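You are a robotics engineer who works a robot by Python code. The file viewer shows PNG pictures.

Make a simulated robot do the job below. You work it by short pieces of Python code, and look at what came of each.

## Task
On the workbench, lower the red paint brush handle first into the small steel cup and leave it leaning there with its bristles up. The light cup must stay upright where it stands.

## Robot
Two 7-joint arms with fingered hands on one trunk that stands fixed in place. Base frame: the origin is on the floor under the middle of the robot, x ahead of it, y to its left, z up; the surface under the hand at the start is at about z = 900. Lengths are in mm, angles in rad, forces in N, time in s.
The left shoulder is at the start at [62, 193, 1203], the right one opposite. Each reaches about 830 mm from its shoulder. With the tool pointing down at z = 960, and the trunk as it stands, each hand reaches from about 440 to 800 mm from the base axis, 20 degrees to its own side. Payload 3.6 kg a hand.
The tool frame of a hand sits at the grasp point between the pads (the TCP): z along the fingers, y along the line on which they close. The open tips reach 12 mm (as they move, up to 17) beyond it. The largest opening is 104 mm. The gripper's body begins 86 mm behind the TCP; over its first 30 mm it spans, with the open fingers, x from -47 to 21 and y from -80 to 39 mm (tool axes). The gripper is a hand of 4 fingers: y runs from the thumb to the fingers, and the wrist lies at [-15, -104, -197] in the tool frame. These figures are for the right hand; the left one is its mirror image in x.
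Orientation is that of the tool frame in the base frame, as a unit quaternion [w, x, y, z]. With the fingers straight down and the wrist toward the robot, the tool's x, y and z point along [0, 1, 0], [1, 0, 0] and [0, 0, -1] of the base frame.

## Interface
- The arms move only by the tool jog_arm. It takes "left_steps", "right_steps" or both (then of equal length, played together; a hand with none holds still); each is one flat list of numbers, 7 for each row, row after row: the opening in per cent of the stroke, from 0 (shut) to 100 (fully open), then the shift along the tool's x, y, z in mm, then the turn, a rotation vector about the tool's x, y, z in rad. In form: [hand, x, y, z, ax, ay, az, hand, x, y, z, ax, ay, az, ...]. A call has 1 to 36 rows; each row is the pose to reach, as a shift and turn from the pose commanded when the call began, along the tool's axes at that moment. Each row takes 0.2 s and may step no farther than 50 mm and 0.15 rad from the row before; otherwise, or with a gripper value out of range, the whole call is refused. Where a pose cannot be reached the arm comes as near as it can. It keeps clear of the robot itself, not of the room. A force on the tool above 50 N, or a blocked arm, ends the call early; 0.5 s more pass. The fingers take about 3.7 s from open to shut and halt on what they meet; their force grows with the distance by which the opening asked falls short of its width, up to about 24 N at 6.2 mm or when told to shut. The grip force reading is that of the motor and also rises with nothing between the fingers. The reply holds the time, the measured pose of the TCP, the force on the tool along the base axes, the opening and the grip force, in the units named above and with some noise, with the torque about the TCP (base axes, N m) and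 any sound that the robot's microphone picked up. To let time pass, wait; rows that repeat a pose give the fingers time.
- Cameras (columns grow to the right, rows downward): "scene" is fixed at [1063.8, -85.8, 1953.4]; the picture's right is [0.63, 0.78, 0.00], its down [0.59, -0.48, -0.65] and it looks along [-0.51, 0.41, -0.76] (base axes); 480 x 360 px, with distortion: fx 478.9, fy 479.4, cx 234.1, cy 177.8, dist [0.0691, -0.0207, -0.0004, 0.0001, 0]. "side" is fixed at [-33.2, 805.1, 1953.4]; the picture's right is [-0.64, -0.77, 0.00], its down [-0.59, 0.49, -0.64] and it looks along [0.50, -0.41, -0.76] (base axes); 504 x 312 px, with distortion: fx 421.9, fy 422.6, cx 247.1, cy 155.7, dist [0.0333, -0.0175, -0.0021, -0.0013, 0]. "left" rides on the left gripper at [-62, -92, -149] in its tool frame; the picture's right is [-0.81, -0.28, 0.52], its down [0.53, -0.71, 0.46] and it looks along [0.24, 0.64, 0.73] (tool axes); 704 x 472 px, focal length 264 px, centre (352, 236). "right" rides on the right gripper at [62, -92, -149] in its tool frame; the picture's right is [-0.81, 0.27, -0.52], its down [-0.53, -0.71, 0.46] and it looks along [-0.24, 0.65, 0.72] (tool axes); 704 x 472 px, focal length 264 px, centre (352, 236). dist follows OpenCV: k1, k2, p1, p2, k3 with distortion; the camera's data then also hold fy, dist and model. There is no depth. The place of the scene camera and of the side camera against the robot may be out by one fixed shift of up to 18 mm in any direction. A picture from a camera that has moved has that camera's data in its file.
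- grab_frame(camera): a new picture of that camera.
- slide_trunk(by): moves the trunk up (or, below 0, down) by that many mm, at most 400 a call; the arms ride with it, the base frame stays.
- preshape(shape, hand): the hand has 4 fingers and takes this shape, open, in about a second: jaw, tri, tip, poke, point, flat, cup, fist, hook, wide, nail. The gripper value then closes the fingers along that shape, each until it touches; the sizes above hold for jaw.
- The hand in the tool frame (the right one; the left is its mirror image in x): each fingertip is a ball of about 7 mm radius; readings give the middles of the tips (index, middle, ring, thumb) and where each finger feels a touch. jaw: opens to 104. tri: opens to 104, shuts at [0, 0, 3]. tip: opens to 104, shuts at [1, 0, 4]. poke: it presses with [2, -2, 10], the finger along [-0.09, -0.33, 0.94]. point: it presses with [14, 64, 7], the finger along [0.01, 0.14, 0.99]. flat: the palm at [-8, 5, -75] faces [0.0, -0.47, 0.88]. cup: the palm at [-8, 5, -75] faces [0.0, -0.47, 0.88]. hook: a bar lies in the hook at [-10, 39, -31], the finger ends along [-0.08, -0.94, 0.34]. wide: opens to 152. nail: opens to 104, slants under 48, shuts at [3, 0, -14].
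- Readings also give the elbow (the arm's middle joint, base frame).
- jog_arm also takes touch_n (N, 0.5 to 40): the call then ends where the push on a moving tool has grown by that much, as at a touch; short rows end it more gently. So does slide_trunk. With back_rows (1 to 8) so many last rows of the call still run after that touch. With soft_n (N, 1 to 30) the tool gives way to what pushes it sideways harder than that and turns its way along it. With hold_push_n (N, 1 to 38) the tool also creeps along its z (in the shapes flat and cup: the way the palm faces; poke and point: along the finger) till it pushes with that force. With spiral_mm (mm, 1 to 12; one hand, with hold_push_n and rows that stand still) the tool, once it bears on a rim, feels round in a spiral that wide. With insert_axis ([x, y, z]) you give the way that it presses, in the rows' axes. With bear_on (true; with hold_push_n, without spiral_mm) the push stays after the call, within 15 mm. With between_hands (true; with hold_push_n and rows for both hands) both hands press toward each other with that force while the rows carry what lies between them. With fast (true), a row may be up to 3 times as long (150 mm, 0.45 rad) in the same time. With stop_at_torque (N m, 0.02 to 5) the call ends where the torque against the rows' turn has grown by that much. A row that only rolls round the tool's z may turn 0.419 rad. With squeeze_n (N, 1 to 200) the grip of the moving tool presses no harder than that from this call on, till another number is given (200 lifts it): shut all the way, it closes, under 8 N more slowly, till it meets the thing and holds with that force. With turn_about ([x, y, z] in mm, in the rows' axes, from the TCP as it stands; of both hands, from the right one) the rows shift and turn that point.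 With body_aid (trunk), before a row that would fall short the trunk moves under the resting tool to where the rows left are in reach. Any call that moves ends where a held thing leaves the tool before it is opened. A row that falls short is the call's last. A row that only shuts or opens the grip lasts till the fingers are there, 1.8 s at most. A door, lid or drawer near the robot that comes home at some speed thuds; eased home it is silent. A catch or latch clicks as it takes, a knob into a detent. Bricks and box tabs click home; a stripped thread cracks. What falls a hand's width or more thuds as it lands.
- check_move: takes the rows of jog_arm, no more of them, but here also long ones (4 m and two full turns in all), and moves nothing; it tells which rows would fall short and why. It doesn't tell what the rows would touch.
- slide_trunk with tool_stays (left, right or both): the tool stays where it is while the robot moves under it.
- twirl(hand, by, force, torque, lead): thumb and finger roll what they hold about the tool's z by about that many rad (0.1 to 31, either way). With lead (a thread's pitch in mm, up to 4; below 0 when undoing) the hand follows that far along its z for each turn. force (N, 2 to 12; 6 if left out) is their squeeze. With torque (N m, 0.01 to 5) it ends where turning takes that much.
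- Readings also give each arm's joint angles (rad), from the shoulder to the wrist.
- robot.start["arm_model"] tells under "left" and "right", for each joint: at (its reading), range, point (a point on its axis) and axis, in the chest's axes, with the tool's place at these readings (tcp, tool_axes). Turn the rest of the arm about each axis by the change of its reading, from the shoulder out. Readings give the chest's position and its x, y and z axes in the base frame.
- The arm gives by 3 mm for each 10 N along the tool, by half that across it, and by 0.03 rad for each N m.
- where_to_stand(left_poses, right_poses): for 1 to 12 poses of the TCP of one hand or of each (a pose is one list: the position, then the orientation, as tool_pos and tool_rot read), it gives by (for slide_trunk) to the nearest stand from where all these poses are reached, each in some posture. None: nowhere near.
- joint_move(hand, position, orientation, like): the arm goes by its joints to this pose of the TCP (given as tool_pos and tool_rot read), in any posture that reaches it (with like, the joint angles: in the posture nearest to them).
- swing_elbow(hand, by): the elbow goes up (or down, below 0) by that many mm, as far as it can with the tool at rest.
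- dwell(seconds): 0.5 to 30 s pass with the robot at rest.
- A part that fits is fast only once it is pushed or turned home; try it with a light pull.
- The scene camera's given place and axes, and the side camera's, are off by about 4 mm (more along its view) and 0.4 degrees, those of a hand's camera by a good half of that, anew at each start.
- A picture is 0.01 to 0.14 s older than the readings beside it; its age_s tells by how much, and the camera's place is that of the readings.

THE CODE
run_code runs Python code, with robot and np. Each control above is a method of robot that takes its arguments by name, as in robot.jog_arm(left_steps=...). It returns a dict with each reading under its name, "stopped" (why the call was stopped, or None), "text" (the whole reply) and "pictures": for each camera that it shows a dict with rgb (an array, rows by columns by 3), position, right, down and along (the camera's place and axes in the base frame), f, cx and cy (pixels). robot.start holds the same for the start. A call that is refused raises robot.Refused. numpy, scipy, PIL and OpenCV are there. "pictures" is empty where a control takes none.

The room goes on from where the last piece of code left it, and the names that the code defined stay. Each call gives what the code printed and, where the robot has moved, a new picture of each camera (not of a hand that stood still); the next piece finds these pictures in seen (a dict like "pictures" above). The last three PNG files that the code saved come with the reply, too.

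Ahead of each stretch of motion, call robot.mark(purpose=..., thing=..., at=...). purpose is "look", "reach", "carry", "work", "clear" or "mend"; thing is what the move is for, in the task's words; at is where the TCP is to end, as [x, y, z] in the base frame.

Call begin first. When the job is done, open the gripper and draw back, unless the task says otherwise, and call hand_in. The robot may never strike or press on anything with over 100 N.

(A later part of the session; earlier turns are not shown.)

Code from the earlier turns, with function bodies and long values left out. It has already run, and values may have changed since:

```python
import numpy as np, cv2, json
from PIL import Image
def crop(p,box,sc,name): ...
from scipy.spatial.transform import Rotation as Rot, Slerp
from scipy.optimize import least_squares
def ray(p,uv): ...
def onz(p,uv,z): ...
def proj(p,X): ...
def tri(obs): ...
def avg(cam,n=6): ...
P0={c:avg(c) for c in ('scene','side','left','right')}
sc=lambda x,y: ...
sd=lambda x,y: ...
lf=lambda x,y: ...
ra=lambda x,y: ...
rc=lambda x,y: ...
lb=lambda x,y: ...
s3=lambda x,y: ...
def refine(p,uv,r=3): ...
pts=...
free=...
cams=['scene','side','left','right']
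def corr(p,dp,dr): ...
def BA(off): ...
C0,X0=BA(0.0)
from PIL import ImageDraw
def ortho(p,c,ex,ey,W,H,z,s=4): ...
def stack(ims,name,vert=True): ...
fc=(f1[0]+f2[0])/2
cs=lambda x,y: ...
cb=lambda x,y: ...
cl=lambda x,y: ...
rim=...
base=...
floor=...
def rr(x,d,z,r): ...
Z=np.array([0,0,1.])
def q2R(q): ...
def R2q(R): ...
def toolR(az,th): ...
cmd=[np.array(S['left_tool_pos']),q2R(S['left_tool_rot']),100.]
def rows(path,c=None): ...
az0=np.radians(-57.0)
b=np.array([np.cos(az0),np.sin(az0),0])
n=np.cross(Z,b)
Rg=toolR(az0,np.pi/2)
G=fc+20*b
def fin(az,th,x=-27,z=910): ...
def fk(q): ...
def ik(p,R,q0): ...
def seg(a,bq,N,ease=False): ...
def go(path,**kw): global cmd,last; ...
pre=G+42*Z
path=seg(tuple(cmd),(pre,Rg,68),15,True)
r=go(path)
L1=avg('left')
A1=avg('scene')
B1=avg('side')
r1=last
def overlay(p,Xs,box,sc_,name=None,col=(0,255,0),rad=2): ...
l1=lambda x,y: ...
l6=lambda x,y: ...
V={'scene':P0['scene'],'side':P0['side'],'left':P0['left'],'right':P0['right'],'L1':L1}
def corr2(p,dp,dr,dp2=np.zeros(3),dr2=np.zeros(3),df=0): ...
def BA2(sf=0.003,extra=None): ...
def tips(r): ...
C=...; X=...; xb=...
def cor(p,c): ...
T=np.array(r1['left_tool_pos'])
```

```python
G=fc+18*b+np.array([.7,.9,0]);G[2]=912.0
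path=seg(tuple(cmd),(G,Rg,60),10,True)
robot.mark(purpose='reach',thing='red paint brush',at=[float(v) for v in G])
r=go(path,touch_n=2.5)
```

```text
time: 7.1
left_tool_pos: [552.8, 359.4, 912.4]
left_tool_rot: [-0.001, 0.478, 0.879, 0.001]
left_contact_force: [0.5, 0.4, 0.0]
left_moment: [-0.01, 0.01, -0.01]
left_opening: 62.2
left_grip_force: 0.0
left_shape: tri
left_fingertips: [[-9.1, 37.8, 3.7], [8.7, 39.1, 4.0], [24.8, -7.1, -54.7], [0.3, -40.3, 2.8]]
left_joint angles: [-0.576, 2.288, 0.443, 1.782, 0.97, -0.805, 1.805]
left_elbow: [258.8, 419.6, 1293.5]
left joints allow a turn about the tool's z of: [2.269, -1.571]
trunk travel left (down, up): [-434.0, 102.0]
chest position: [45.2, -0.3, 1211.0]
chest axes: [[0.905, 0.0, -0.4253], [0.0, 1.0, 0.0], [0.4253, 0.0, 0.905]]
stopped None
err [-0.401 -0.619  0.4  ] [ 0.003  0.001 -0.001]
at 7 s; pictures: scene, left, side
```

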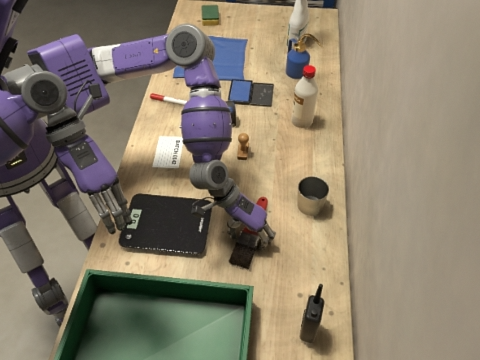

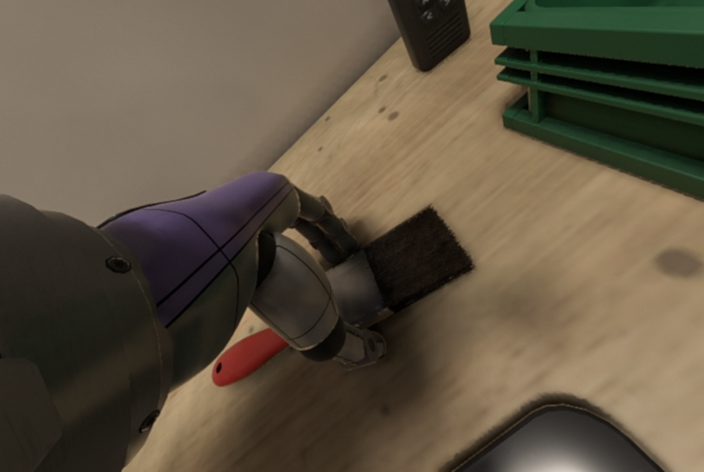

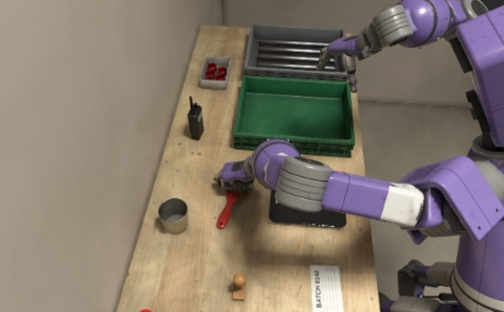

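```python
L2=avg('left');r2=last
G2=G-1.2*Z
robot.mark(purpose='reach',thing='red paint brush',at=[float(v) for v in G2])
r=go([(G2,Rg,54),(G2,Rg,0)],squeeze_n=12)
L3=avg('left');r3=last
stack([overlay(p,[],(200,195,480,395),4) for p in (L2,L3)],'a.png')
```

```text
time: 9.0
left_tool_pos: [553.4, 357.5, 912.4]
left_tool_rot: [-0.001, 0.478, 0.878, 0.001]
left_contact_force: [-1.4, -0.4, 3.0]
left_moment: [-0.04, 0.02, -0.02]
left_opening: 46.1
left_grip_force: 12.3
left_shape: tri
left_fingertips: [[-9.0, 29.2, 4.1], [9.0, 30.2, 2.7], [24.6, -7.0, -60.9], [-0.7, -31.0, 3.4]]
left_touch: [[-8.7, 25.9, 4.7], [8.7, 24.6, 2.8], -, [-1.0, -27.1, 4.3]]
left_joint angles: [-0.579, 2.288, 0.445, 1.784, 0.967, -0.806, 1.81]
left_elbow: [260.3, 420.6, 1290.8]
left joints allow a turn about the tool's z of: [2.269, -1.571]
trunk travel left (down, up): [-434.0, 102.0]
chest position: [45.0, -0.5, 1211.0]
chest axes: [[0.9051, 0.0001, -0.4252], [0.0, 1.0, 0.0001], [0.4252, -0.0001, 0.9051]]
stopped None
err [ 0.199 -2.519  1.6  ] [ 0.003  0.001 -0.002]
at 9 s; pictures: scene, left, side, a.png
```

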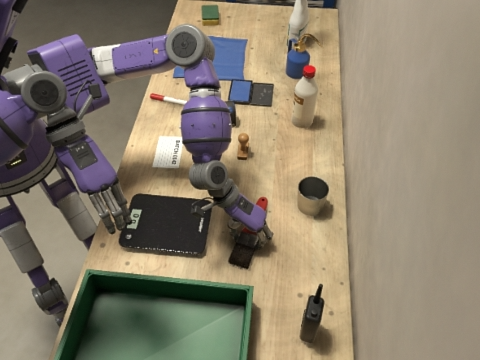

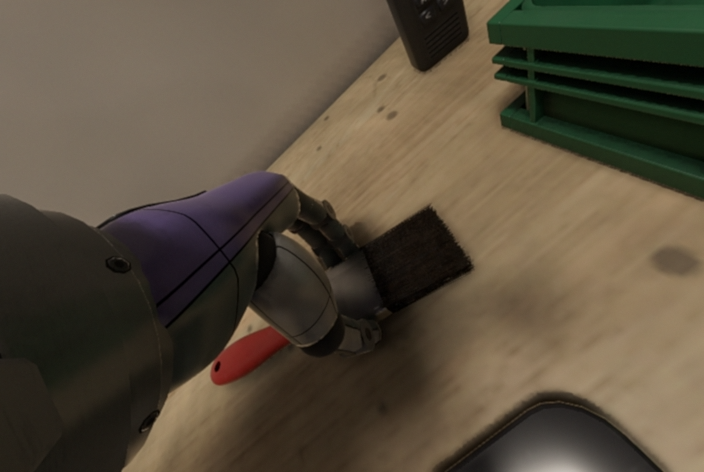

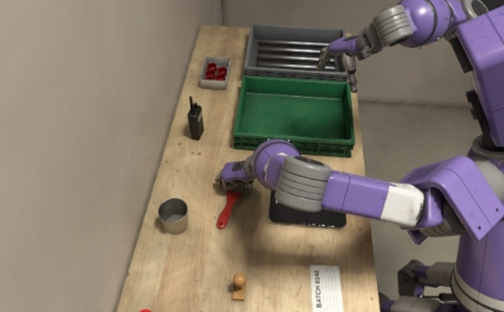

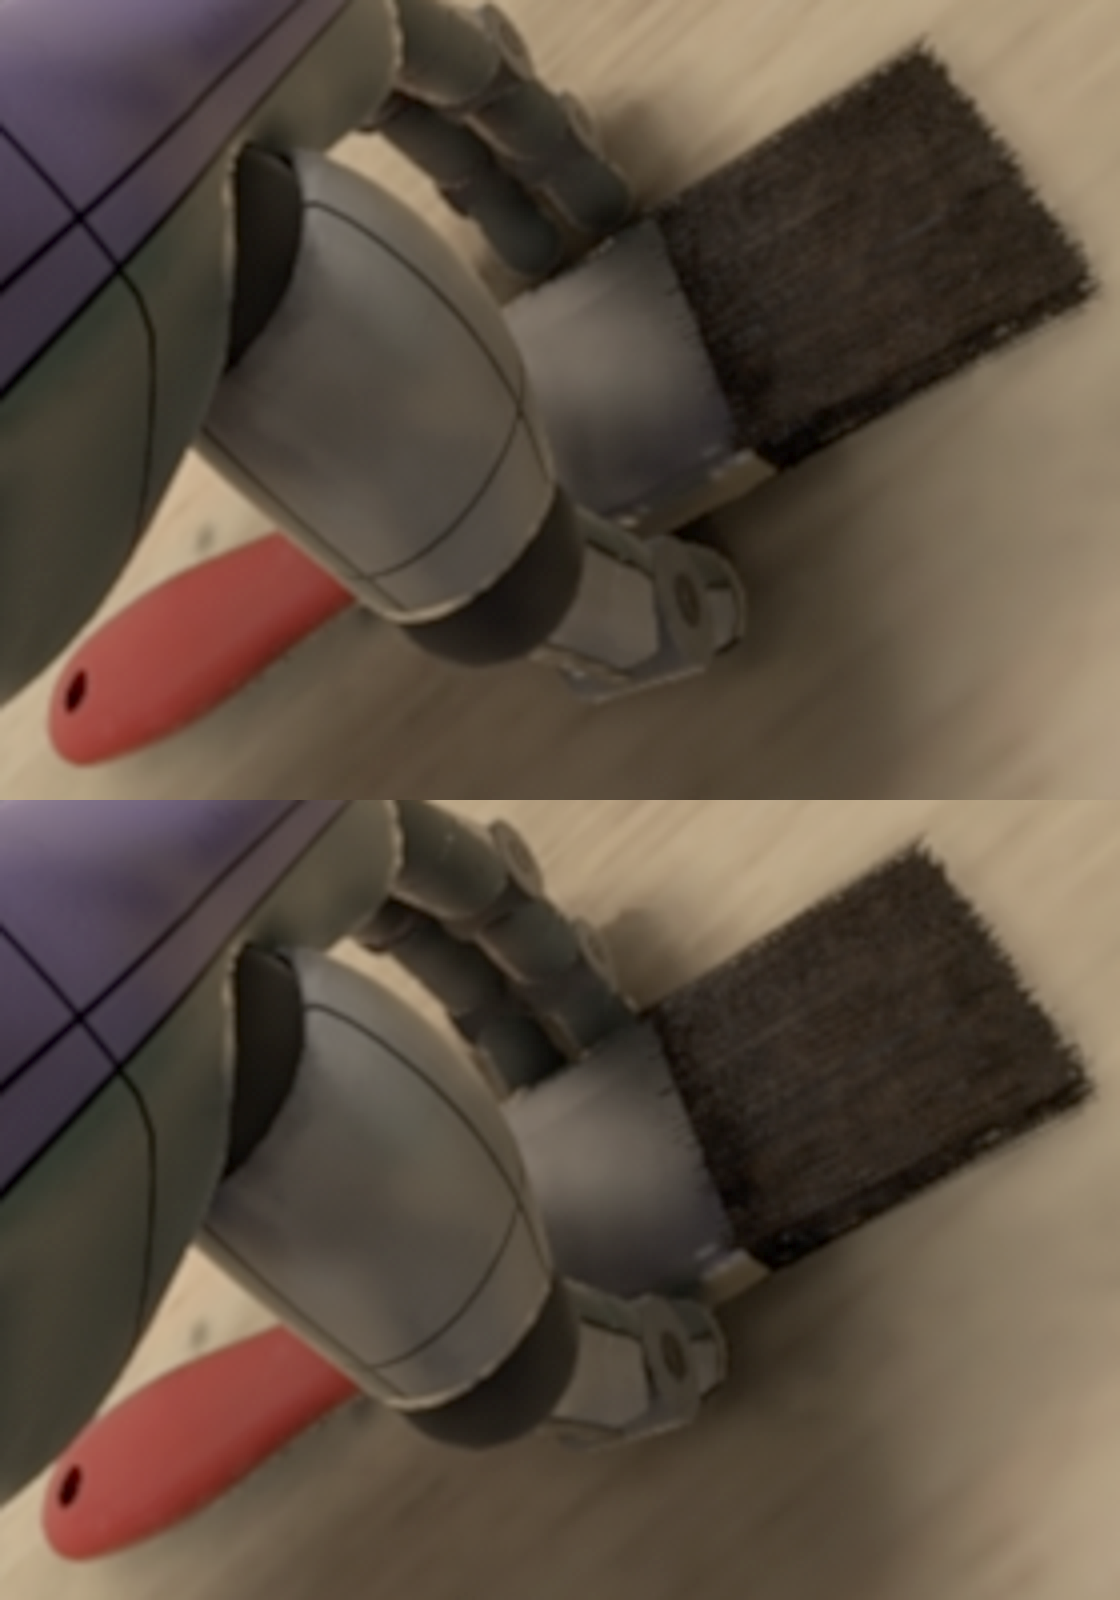

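```python
l4=lambda x,y:(200+x/4-.5,195+y/4-.5)
V['L2']=L2
for k in ('k1','k2','k3','k4','k5','k9','k10'):
    u=proj(cor(L2,'left'),X[k])[0];pts[k]['L2']=refine(L2,u,5 if k in('k5','k9') else 3);print(k,u,pts[k]['L2'])
pts['k10']['L2']=l4(206,539)
pts['k6']['L2']=(679,262)
free['hole']['L2']=l4(76,690)
C,X,xb=BA2(0.004);print(X['hole'],X['f1'])
def rr(x,d,z,r): return [np.linalg.norm(onz(C[c],u,z)[:2]-x[:2])-r for c in d for u in d[c]]
s=least_squares(lambda x:rr(x,rim,x[2],x[3]),[566,567,975,38]);print('rim',s.x,np.std(s.fun));cup=s.x.copy()
s=least_squares(lambda x:rr(x,base,901,x[2]),[566,567,38]);print('base',s.x,np.std(s.fun))
s=least_squares(lambda x:rr(cup,floor,x[0],x[1]),[905,36]);print('floor',s.x,np.std(s.fun))
def intool(r,Xw): return q2R(r['left_tool_rot']).inv().apply(Xw-np.array(r['left_tool_pos']))
print('hole in tool',intool(r3,X['hole']),intool(r2,X['hole']))
Et=np.array([139.5,0,5.]);cc=np.array([cup[0],cup[1],0])
def poseE(E,az,th,g=0):
    R=toolR(az,th);return (E-R.apply(Et),R,g)
sm=lambda t:(lambda u:u*u*(3-2*u))(np.clip(t,0,1))
def carry(az1,th1=np.radians(30),N=28):
    E0=cmd[0]+cmd[1].apply(Et);bb=np.array([np.cos(az1),np.sin(az1),0]);E1=cc+3*bb+1000*Z
    out=[]
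    for i in range(1,N+1):
        t=i/N;h=sm((t-.3)/.7);E=E0+(E1-E0)*h;E[2]=E0[2]+(1008-E0[2])*sm(t/.6)-8*sm((t-.7)/.3)
        w=sm((t-.1)/.9)
        out.append(poseE(E,az0+(az1-az0)*w,np.pi/2+(th1-np.pi/2)*w))
    return out
for azd in(-54,-50,-45,-40):
    az1=np.radians(azd);bb=np.array([np.cos(az1),np.sin(az1),0])
    path=carry(az1)+[poseE(cc-10*bb+960*Z,az1,np.radians(31)),poseE(cc-18*bb+925*Z,az1,np.radians(33)),poseE(cc-27*bb+909*Z,az1,np.radians(39))]
    print(azd,robot.check_move(left_steps=rows(path))['text'])
    q=np.array(last['left_joint angles'])
    for i,p in enumerate(path):
        q,e=ik(p[0],p[1],q)
        if i in(13,20,27,30): print(q,round(e,1))
```

```text
k1 [321.189 148.41 ] (np.float64(319.9003466204506), np.float64(148.53899480069325))
k2 [328.499 118.044] (np.float64(327.03133393017015), np.float64(118.42614145031335))
k3 [383.812  77.506] (np.float64(383.30857580398157), np.float64(77.02807554874936))
k4 [382.998 109.226] (np.float64(381.75368898978434), np.float64(109.32463110102157))
k5 [394.382 115.335] (np.float64(393.04394921424125), np.float64(115.44330995294327))
k9 [387.117 408.414] (np.float64(384.4980184940555), np.float64(408.2357992073976))
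k10 [252.412 328.886] (np.float64(250.8544973544974), np.float64(329.55731922398587))
cost 26.413180545275466 z 901.2719975414577 1.678856841311713 shift [-10.246   1.598  -7.913] df [ 0.002 -0.002 -0.001  0.004]
[[-0.381  0.581  1.668 -0.004 -0.002 -0.005]
 [ 0.027  0.376 -1.688 -0.001  0.001 -0.002]
 [ 0.594 -0.793 -3.571 -0.     0.002  0.002]
 [-0.993 -0.215  1.628 -0.    -0.001  0.   ]]
[[-0.267 -0.071  0.061 -0.     0.001 -0.001]
 [ 0.075  0.198 -0.227  0.     0.    -0.   ]
 [ 0.082  0.185  0.748  0.001  0.001 -0.   ]
 [ 0.173 -0.322 -0.534 -0.    -0.     0.   ]]
[479.21  472.437 915.314] [559.313 386.332 914.452]
rim [564.468 566.648 976.542  38.606] 0.7779876420769234
base [565.692 566.963  33.893] 0.5441288463558732
floor [900.463  34.888] 0.8166035438473379
hole in tool [136.809   0.071  -2.542] [134.888  -0.327  -2.548]
-54 every row is in reach
left fingertips at the last pose, as now bent (base frame): [[626.0, 530.0, 1025.0], [619.0, 540.0, 1012.0], [554.0, 568.0, 1040.0], [573.0, 500.0, 1019.0]]
[-0.128  1.915  0.44   1.775  1.368 -0.708  1.341] 0.0
[-0.266  1.753  0.645  1.426  2.049 -0.542  0.692] 0.0
[-0.582  1.775  0.88   1.157  2.65  -0.562  0.191] 0.0
[-0.861  1.8    0.946  1.13   2.753 -0.459 -0.027] 0.0
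-50 every row is in reach
left fingertips at the last pose, as now bent (base frame): [[628.0, 535.0, 1025.0], [621.0, 544.0, 1012.0], [554.0, 567.0, 1040.0], [578.0, 501.0, 1019.0]]
[-0.139  1.928  0.445  1.77   1.346 -0.714  1.389] 0.0
[-0.241  1.758  0.615  1.452  1.929 -0.514  0.842] 0.0
[-0.539  1.757  0.849  1.218  2.515 -0.477  0.344] 0.0
[-0.772  1.793  0.845  1.191  2.676 -0.363  0.098] 0.0
-45 every row is in reach
left fingertips at the last pose, as now bent (base frame): [[631.0, 540.0, 1025.0], [623.0, 550.0, 1012.0], [554.0, 566.0, 1040.0], [584.0, 502.0, 1019.0]]
[-0.154  1.943  0.451  1.763  1.321 -0.723  1.446] 0.0
[-0.212  1.768  0.577  1.48   1.77  -0.489  1.042] 0.0
[-0.471  1.746  0.786  1.287  2.295 -0.386  0.594] 0.0
[-0.694  1.788  0.761  1.257  2.453 -0.26   0.372] 0.0
-40 every row is in reach
left fingertips at the last pose, as now bent (base frame): [[633.0, 546.0, 1025.0], [624.0, 555.0, 1012.0], [554.0, 565.0, 1040.0], [589.0, 504.0, 1019.0]]
[-0.168  1.959  0.457  1.755  1.299 -0.734  1.501] 0.0
[-0.191  1.783  0.545  1.504  1.605 -0.479  1.252] 0.0
[-0.378  1.749  0.683  1.346  2.002 -0.314  0.931] 0.0
[-0.564  1.809  0.594  1.315  2.11  -0.166  0.798] 0.0
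at 9 s; pictures: scene, side
```

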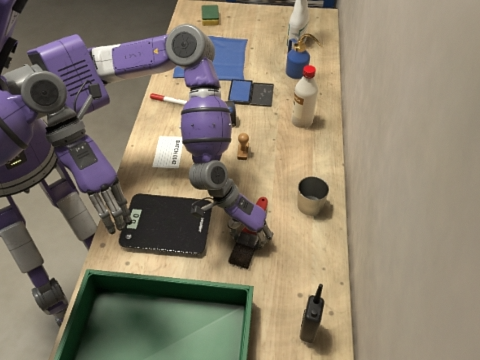

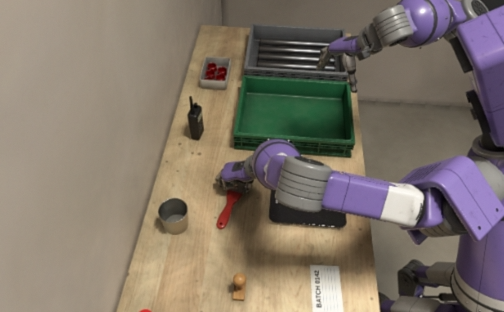

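```python
az1=np.radians(-49);bb=np.array([np.cos(az1),np.sin(az1),0]);nn=np.cross(Z,bb)
up=cmd[0]+45*Z
robot.mark(purpose='carry',thing='red paint brush',at=[float(v) for v in up])
r=go(seg(tuple(cmd),(up,Rg,0),6,True))
L4=avg('left');r4=last
stack([overlay(p,[],(200,195,480,395),4) for p in (L3,L4)],'a.png')
```

```text
time: 10.5
left_tool_pos: [551.8, 358.7, 955.3]
left_tool_rot: [-0.002, 0.478, 0.879, 0.001]
left_contact_force: [0.8, 1.2, -1.7]
left_moment: [0.0, -0.01, 0.01]
left_opening: 46.3
left_grip_force: 11.9
left_shape: tri
left_fingertips: [[-9.0, 29.2, 4.1], [8.4, 30.3, 3.8], [24.7, -4.7, -65.3], [-0.7, -31.0, 3.4]]
left_touch: [[-7.5, 24.3, 4.0], [8.5, 25.7, 3.1], -, [-0.7, -26.7, 3.0]]
left_joint angles: [-0.447, 2.269, 0.431, 1.819, 1.084, -0.85, 1.695]
left_elbow: [240.8, 423.8, 1311.9]
left joints allow a turn about the tool's z of: [0.524, -1.745]
trunk travel left (down, up): [-434.0, 102.0]
chest position: [45.3, -0.3, 1211.0]
chest axes: [[0.905, 0.0, -0.4254], [0.0, 1.0, 0.0], [0.4254, 0.0, 0.905]]
stopped None
err [-1.401 -1.319 -0.5  ] [ 0.004  0.003 -0.001]
at 11 s; pictures: scene, left, side, a.png
```

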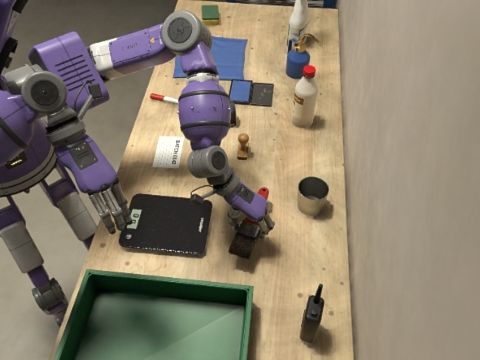

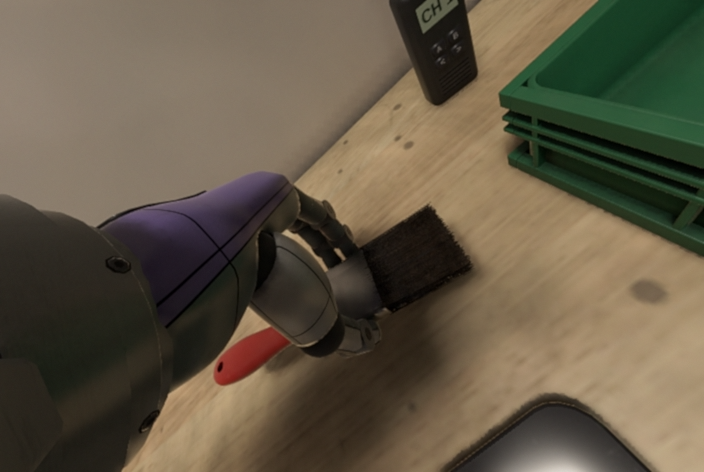

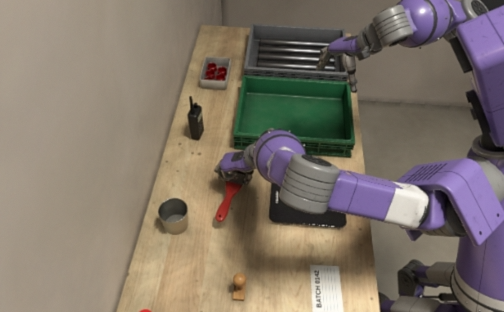

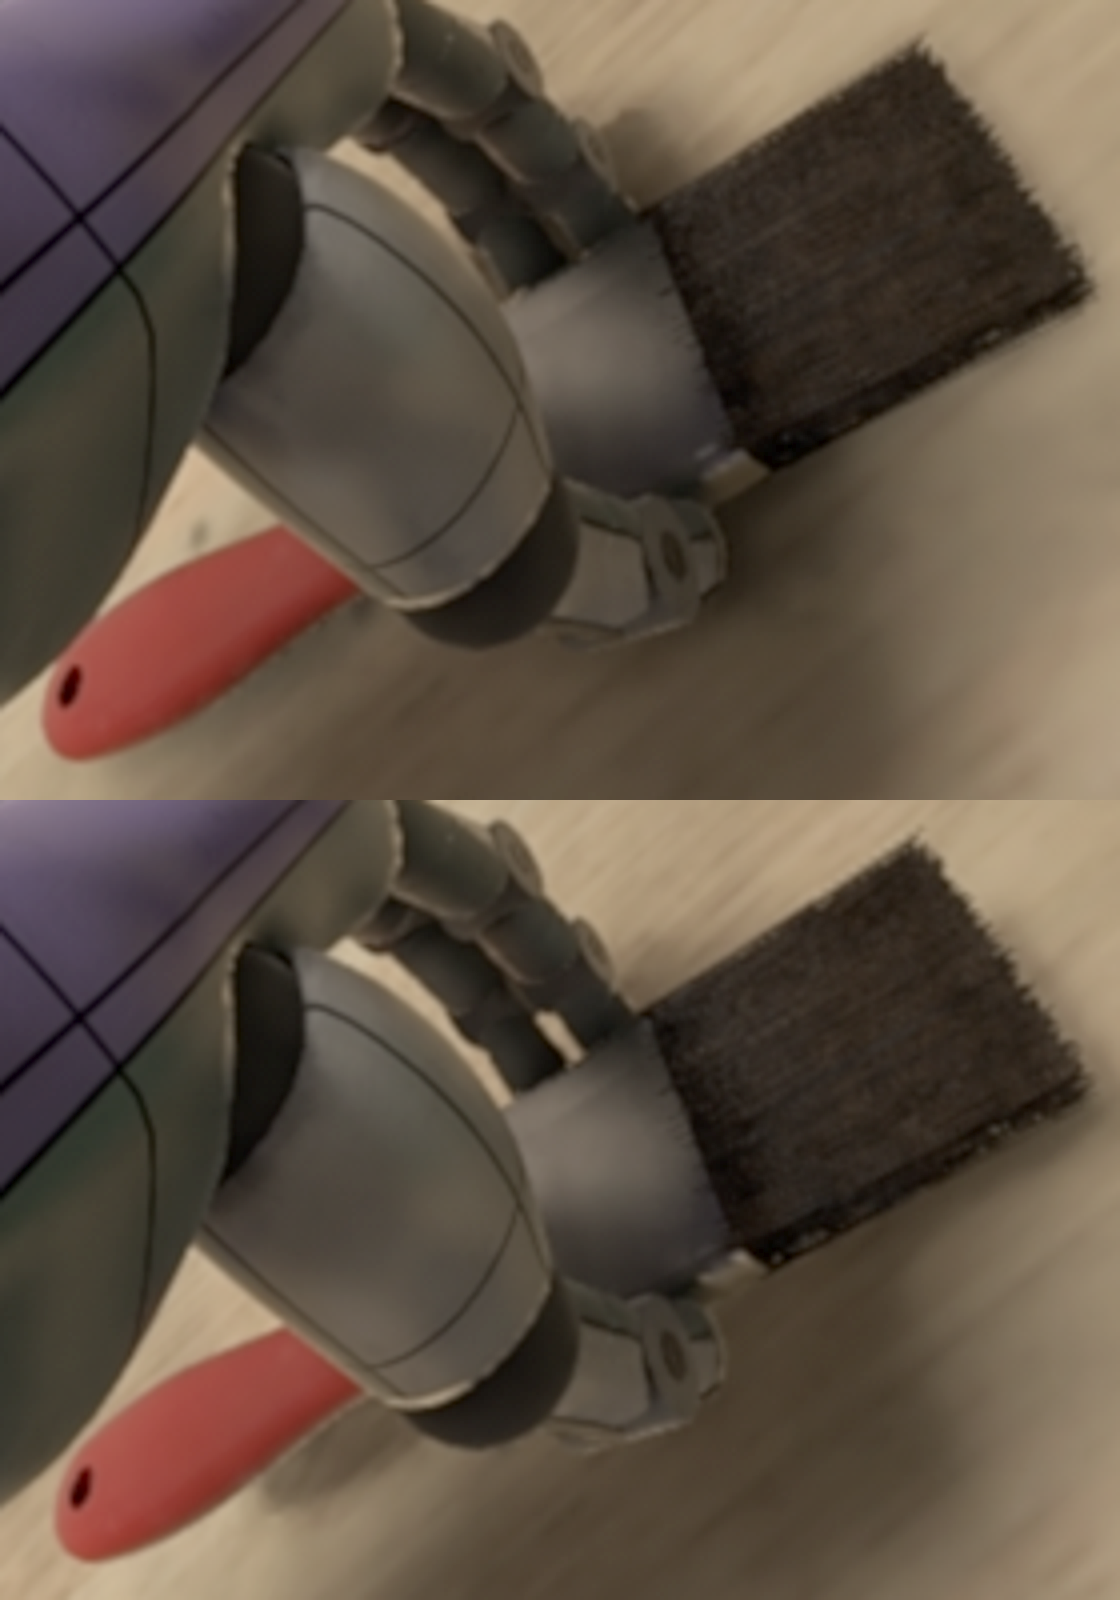

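```python
Et=np.array([139.5,0,8.])
def carry(az1,th1=np.radians(30),N=24):
    E0=cmd[0]+cmd[1].apply(Et);E1=cc+3*bb+998*Z
    out=[]
    for i in range(1,N+1):
        t=i/N;h=sm((t-.1)/.9);E=E0+(E1-E0)*h;E[2]=E0[2]+(1010-E0[2])*sm(t/.55)-12*sm((t-.7)/.3)
        w=sm(t)
        out.append(poseE(E,az0+(az1-az0)*w,np.pi/2+(th1-np.pi/2)*w))
    return out
path=carry(az1)
t=robot.check_move(left_steps=rows(path))['text'];print(t)
if 'every row' in t:
    robot.mark(purpose='carry',thing='red paint brush',at=[float(v) for v in path[-1][0]])
    r=go(path)
    L5=avg('left');A5=avg('scene');B5=avg('side');r5=last
    stack([overlay(p,[],(150,195,480,460),3) for p in (L4,L5)],'a.png')
    stack([overlay(A5,[],(270,130,360,220),9),overlay(B5,[],(125,150,215,240),9)],'b.png',False)
```

```text
every row is in reach
left fingertips at the last pose, as now bent (base frame): [[634.0, 530.0, 1128.0], [629.0, 537.0, 1113.0], [558.0, 565.0, 1134.0], [585.0, 494.0, 1121.0]]
time: 12.3
left_tool_pos: [563.5, 377.1, 1019.7]
left_tool_rot: [0.095, 0.463, 0.88, -0.05]
left_contact_force: [0.5, 0.2, -0.2]
left_moment: [-0.01, -0.02, 0.01]
left_opening: 26.8
left_grip_force: 0.0
left_shape: tri
left_fingertips: [[-9.0, 19.9, 4.1], [8.9, 20.9, 4.2], [24.6, -6.6, -56.2], [0.1, -18.5, 3.0]]
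left_joint angles: [-0.264, 2.098, 0.433, 1.798, 1.229, -0.775, 1.525]
left_elbow: [189.9, 454.5, 1312.4]
left joints allow a turn about the tool's z of: [0.524, -1.92]
trunk travel left (down, up): [-433.0, 103.0]
chest position: [45.0, -0.2, 1211.0]
chest axes: [[0.9051, -0.0001, -0.4252], [0.0001, 1.0, -0.0001], [0.4252, 0.0001, 0.9051]]
stopped in row 8 (left hand): the held thing left the tool; the commanded pose is now the measured one
stopped stopped in row 8 (left hand): the held thing left the tool; the commanded pose is now the measured one
err [ -44.151 -139.872 -103.111] [ 0.658  0.51  -0.107]
at 13 s; pictures: scene, left, side, a.png, b.png
```

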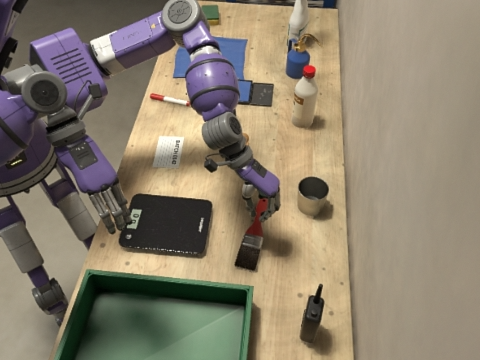

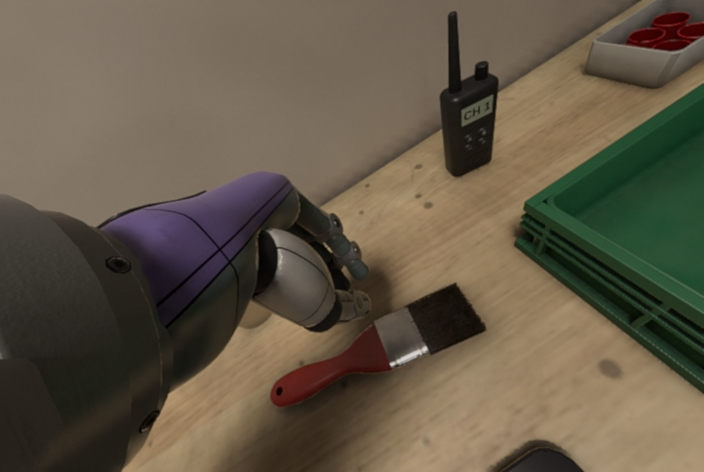

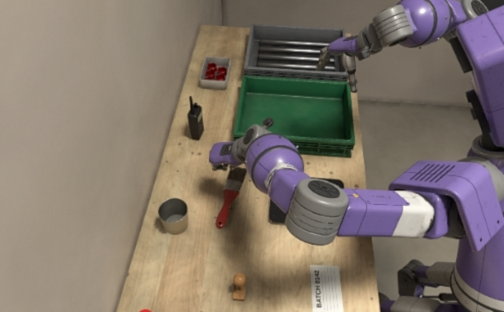

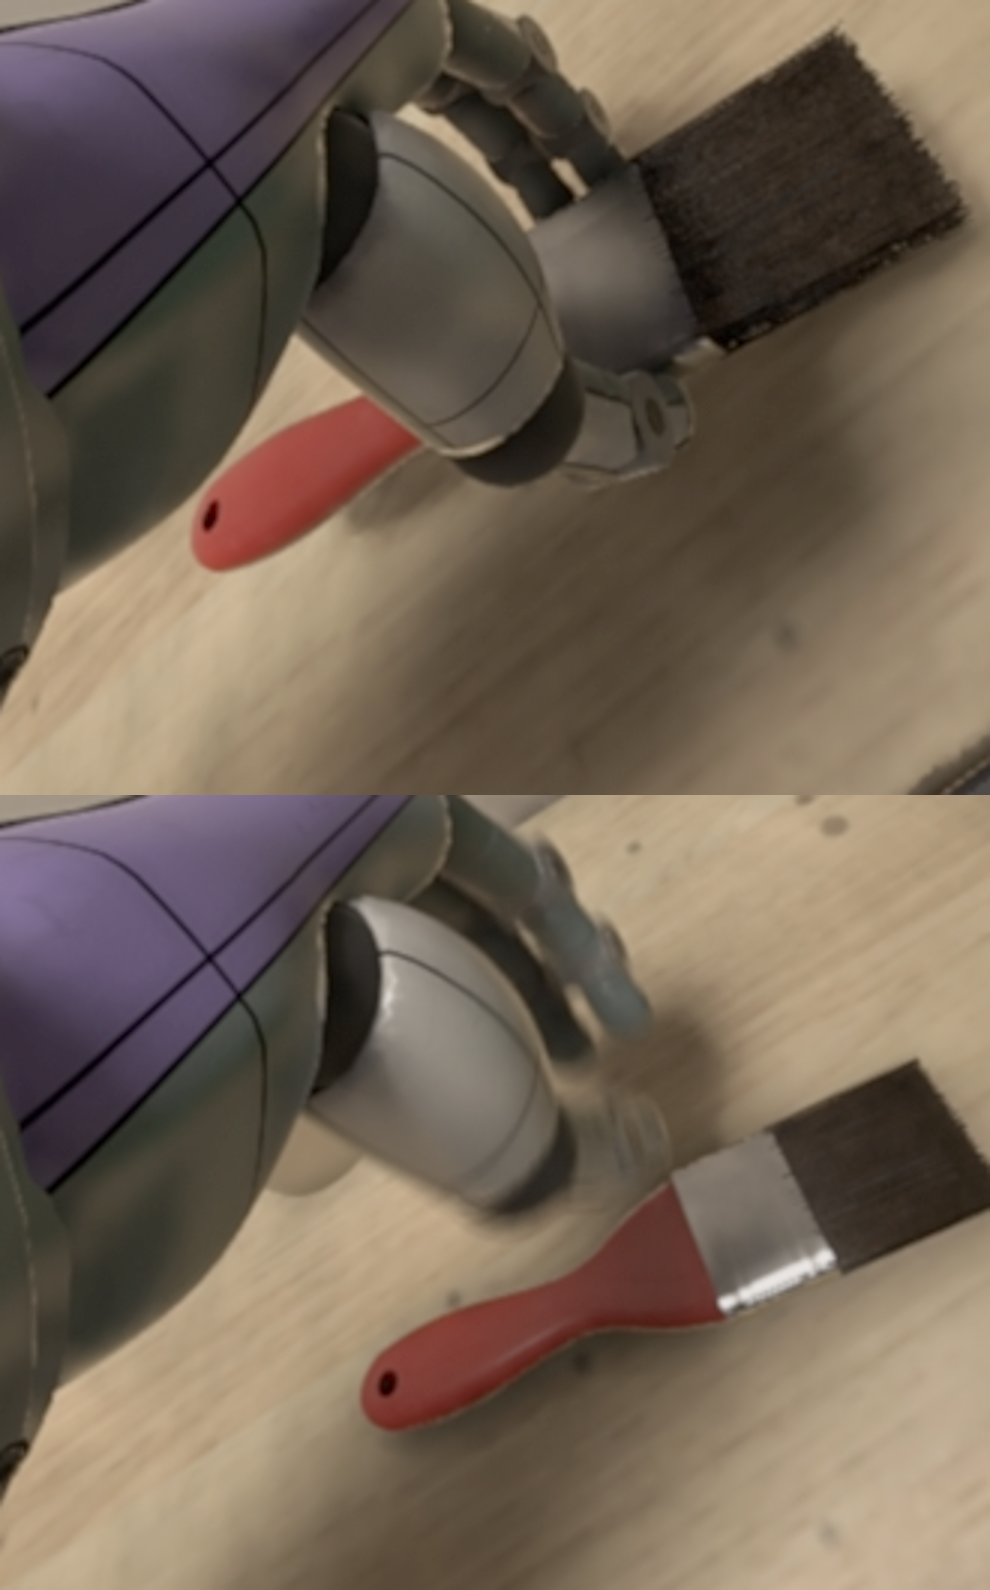

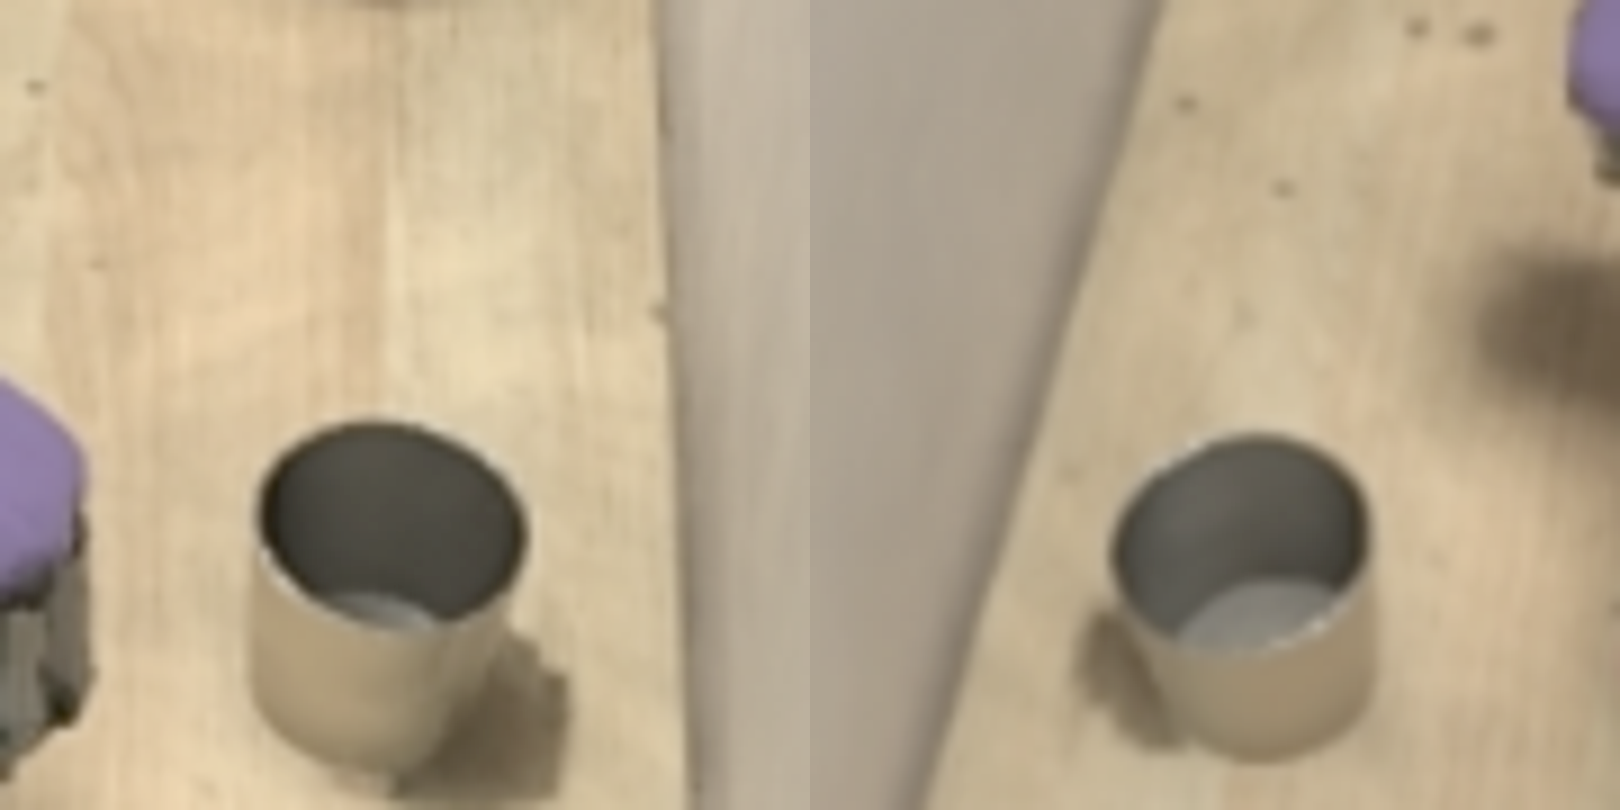

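```python
L5=avg('left');A5=avg('scene');B5=avg('side')
L5c,A5c,B5c=cor(L5,'left'),cor(A5,'scene'),cor(B5,'side')
stack([ortho(p,fc,b,n,280,100,914) for p in (L5c,A5c,B5c)],'a.png')
overlay(L5c,[X[k] for k in pts],(260,170,640,460),4,'b.png')
```

```text
at 13 s; pictures: a.png, b.png
```

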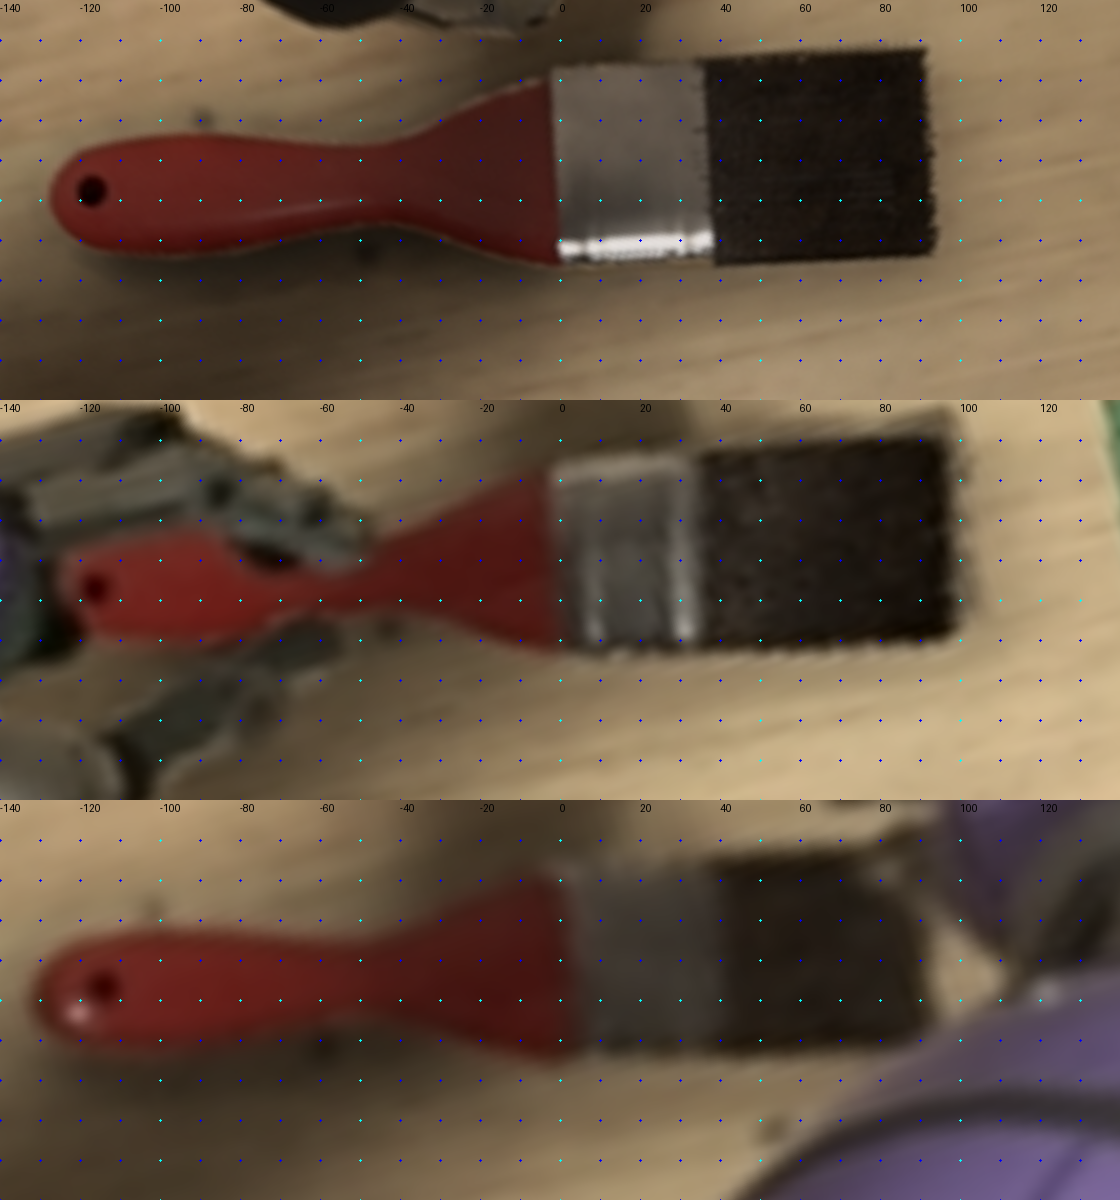

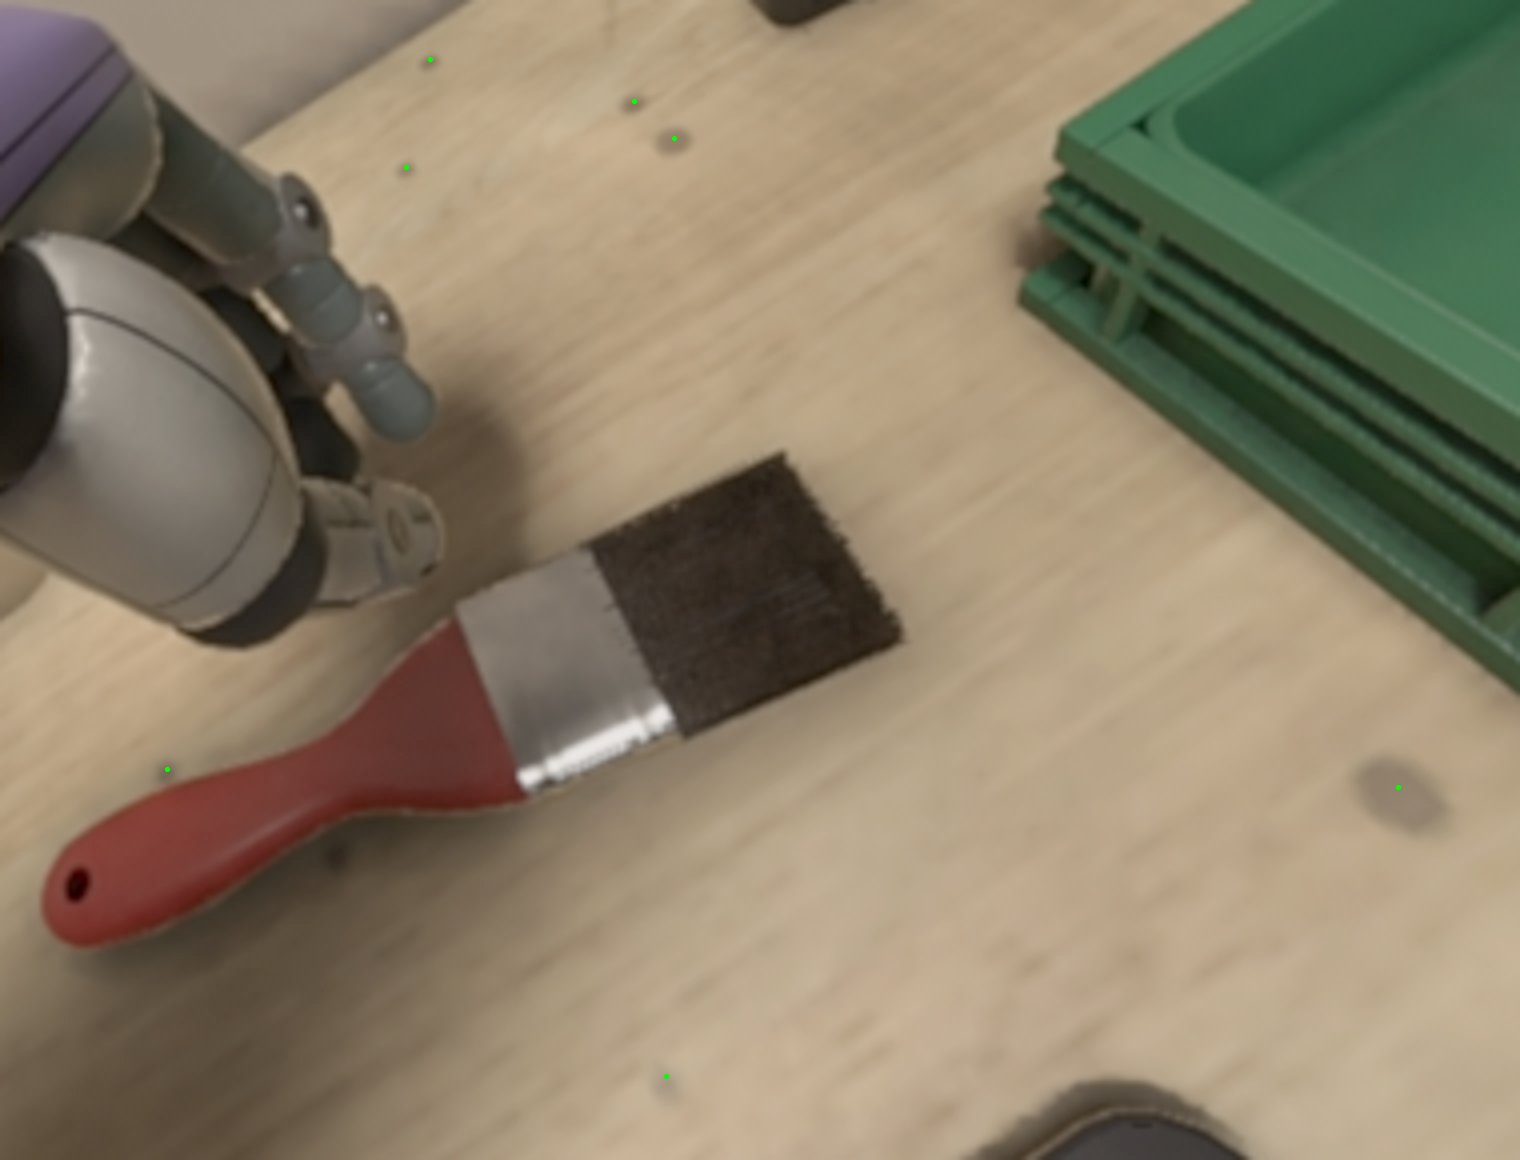

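```python
az2=np.radians(-53.6);b2=np.array([np.cos(az2),np.sin(az2),0]);n2=np.cross(Z,b2)
fm=fc+17.5*b+10.3*n
Rg2=toolR(az2,np.pi/2);G=fm+2*b2+np.array([.5,.9,0]);G[2]=911.5
c0=(cmd[0],cmd[1],100.);sl=Slerp([0,1],Rot.concatenate([c0[1],Rg2]));path=[];N=14
for i in range(1,N+1):
    t=i/N;h=sm(t/.7);p=c0[0]+(G-c0[0])*h;p[2]=c0[0][2]+(G[2]-c0[0][2])*sm(t)
    path.append((p,sl(h),100-38*min(1,t/.8)))
print(robot.check_move(left_steps=rows(path))['text'])
robot.mark(purpose='mend',thing='red paint brush',at=[float(v) for v in G])
r=robot.preshape(shape='jaw',hand='left');print(r['left_fingertips'],r['left_tool_pos'],r['left_opening'])
if r['left_opening']>70:
    r=go(path)
    L6=avg('left');r6=last
    stack([overlay(p,[],(200,195,480,395),4) for p in (L2,L6)],'a.png')
```

```text
every row is in reach
left fingertips at the last pose, as now bent (base frame): [[577.0, 363.0, 908.0], [565.0, 376.0, 908.0], [542.0, 379.0, 968.0], [555.0, 357.0, 909.0]]
[[-7.0, 55.3, 4.6], [11.3, 55.5, 4.8], [26.2, 51.0, 1.6], [-0.2, -56.8, 1.5]] [563.5, 377.2, 1019.6] 98.3
time: 17.0
left_tool_pos: [562.8, 363.1, 911.8]
left_tool_rot: [0.002, 0.452, 0.892, -0.002]
left_contact_force: [-0.1, -0.1, 1.5]
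left_moment: [0.06, -0.05, 0.0]
left_opening: 65.3
left_grip_force: 0.2
left_shape: jaw
left_fingertips: [[-5.8, 39.1, 4.4], [10.3, 38.3, 3.5], [27.9, 39.9, 0.7], [0.2, -39.5, 2.7]]
left_touch: [-, [8.5, 38.8, 11.8], -, -]
left_joint angles: [-0.602, 2.316, 0.459, 1.726, 1.019, -0.813, 1.824]
left_elbow: [268.2, 411.4, 1288.8]
left joints allow a turn about the tool's z of: [2.269, -1.396]
trunk travel left (down, up): [-433.0, 103.0]
chest position: [45.2, -0.3, 1211.0]
chest axes: [[0.9051, 0.0, -0.4252], [0.0, 1.0, 0.0], [0.4252, 0.0, 0.9051]]
stopped None
err [ 0.246 -1.339  0.3  ] [-0.005 -0.002 -0.003]
at 17 s; pictures: scene, left, side, a.png
```

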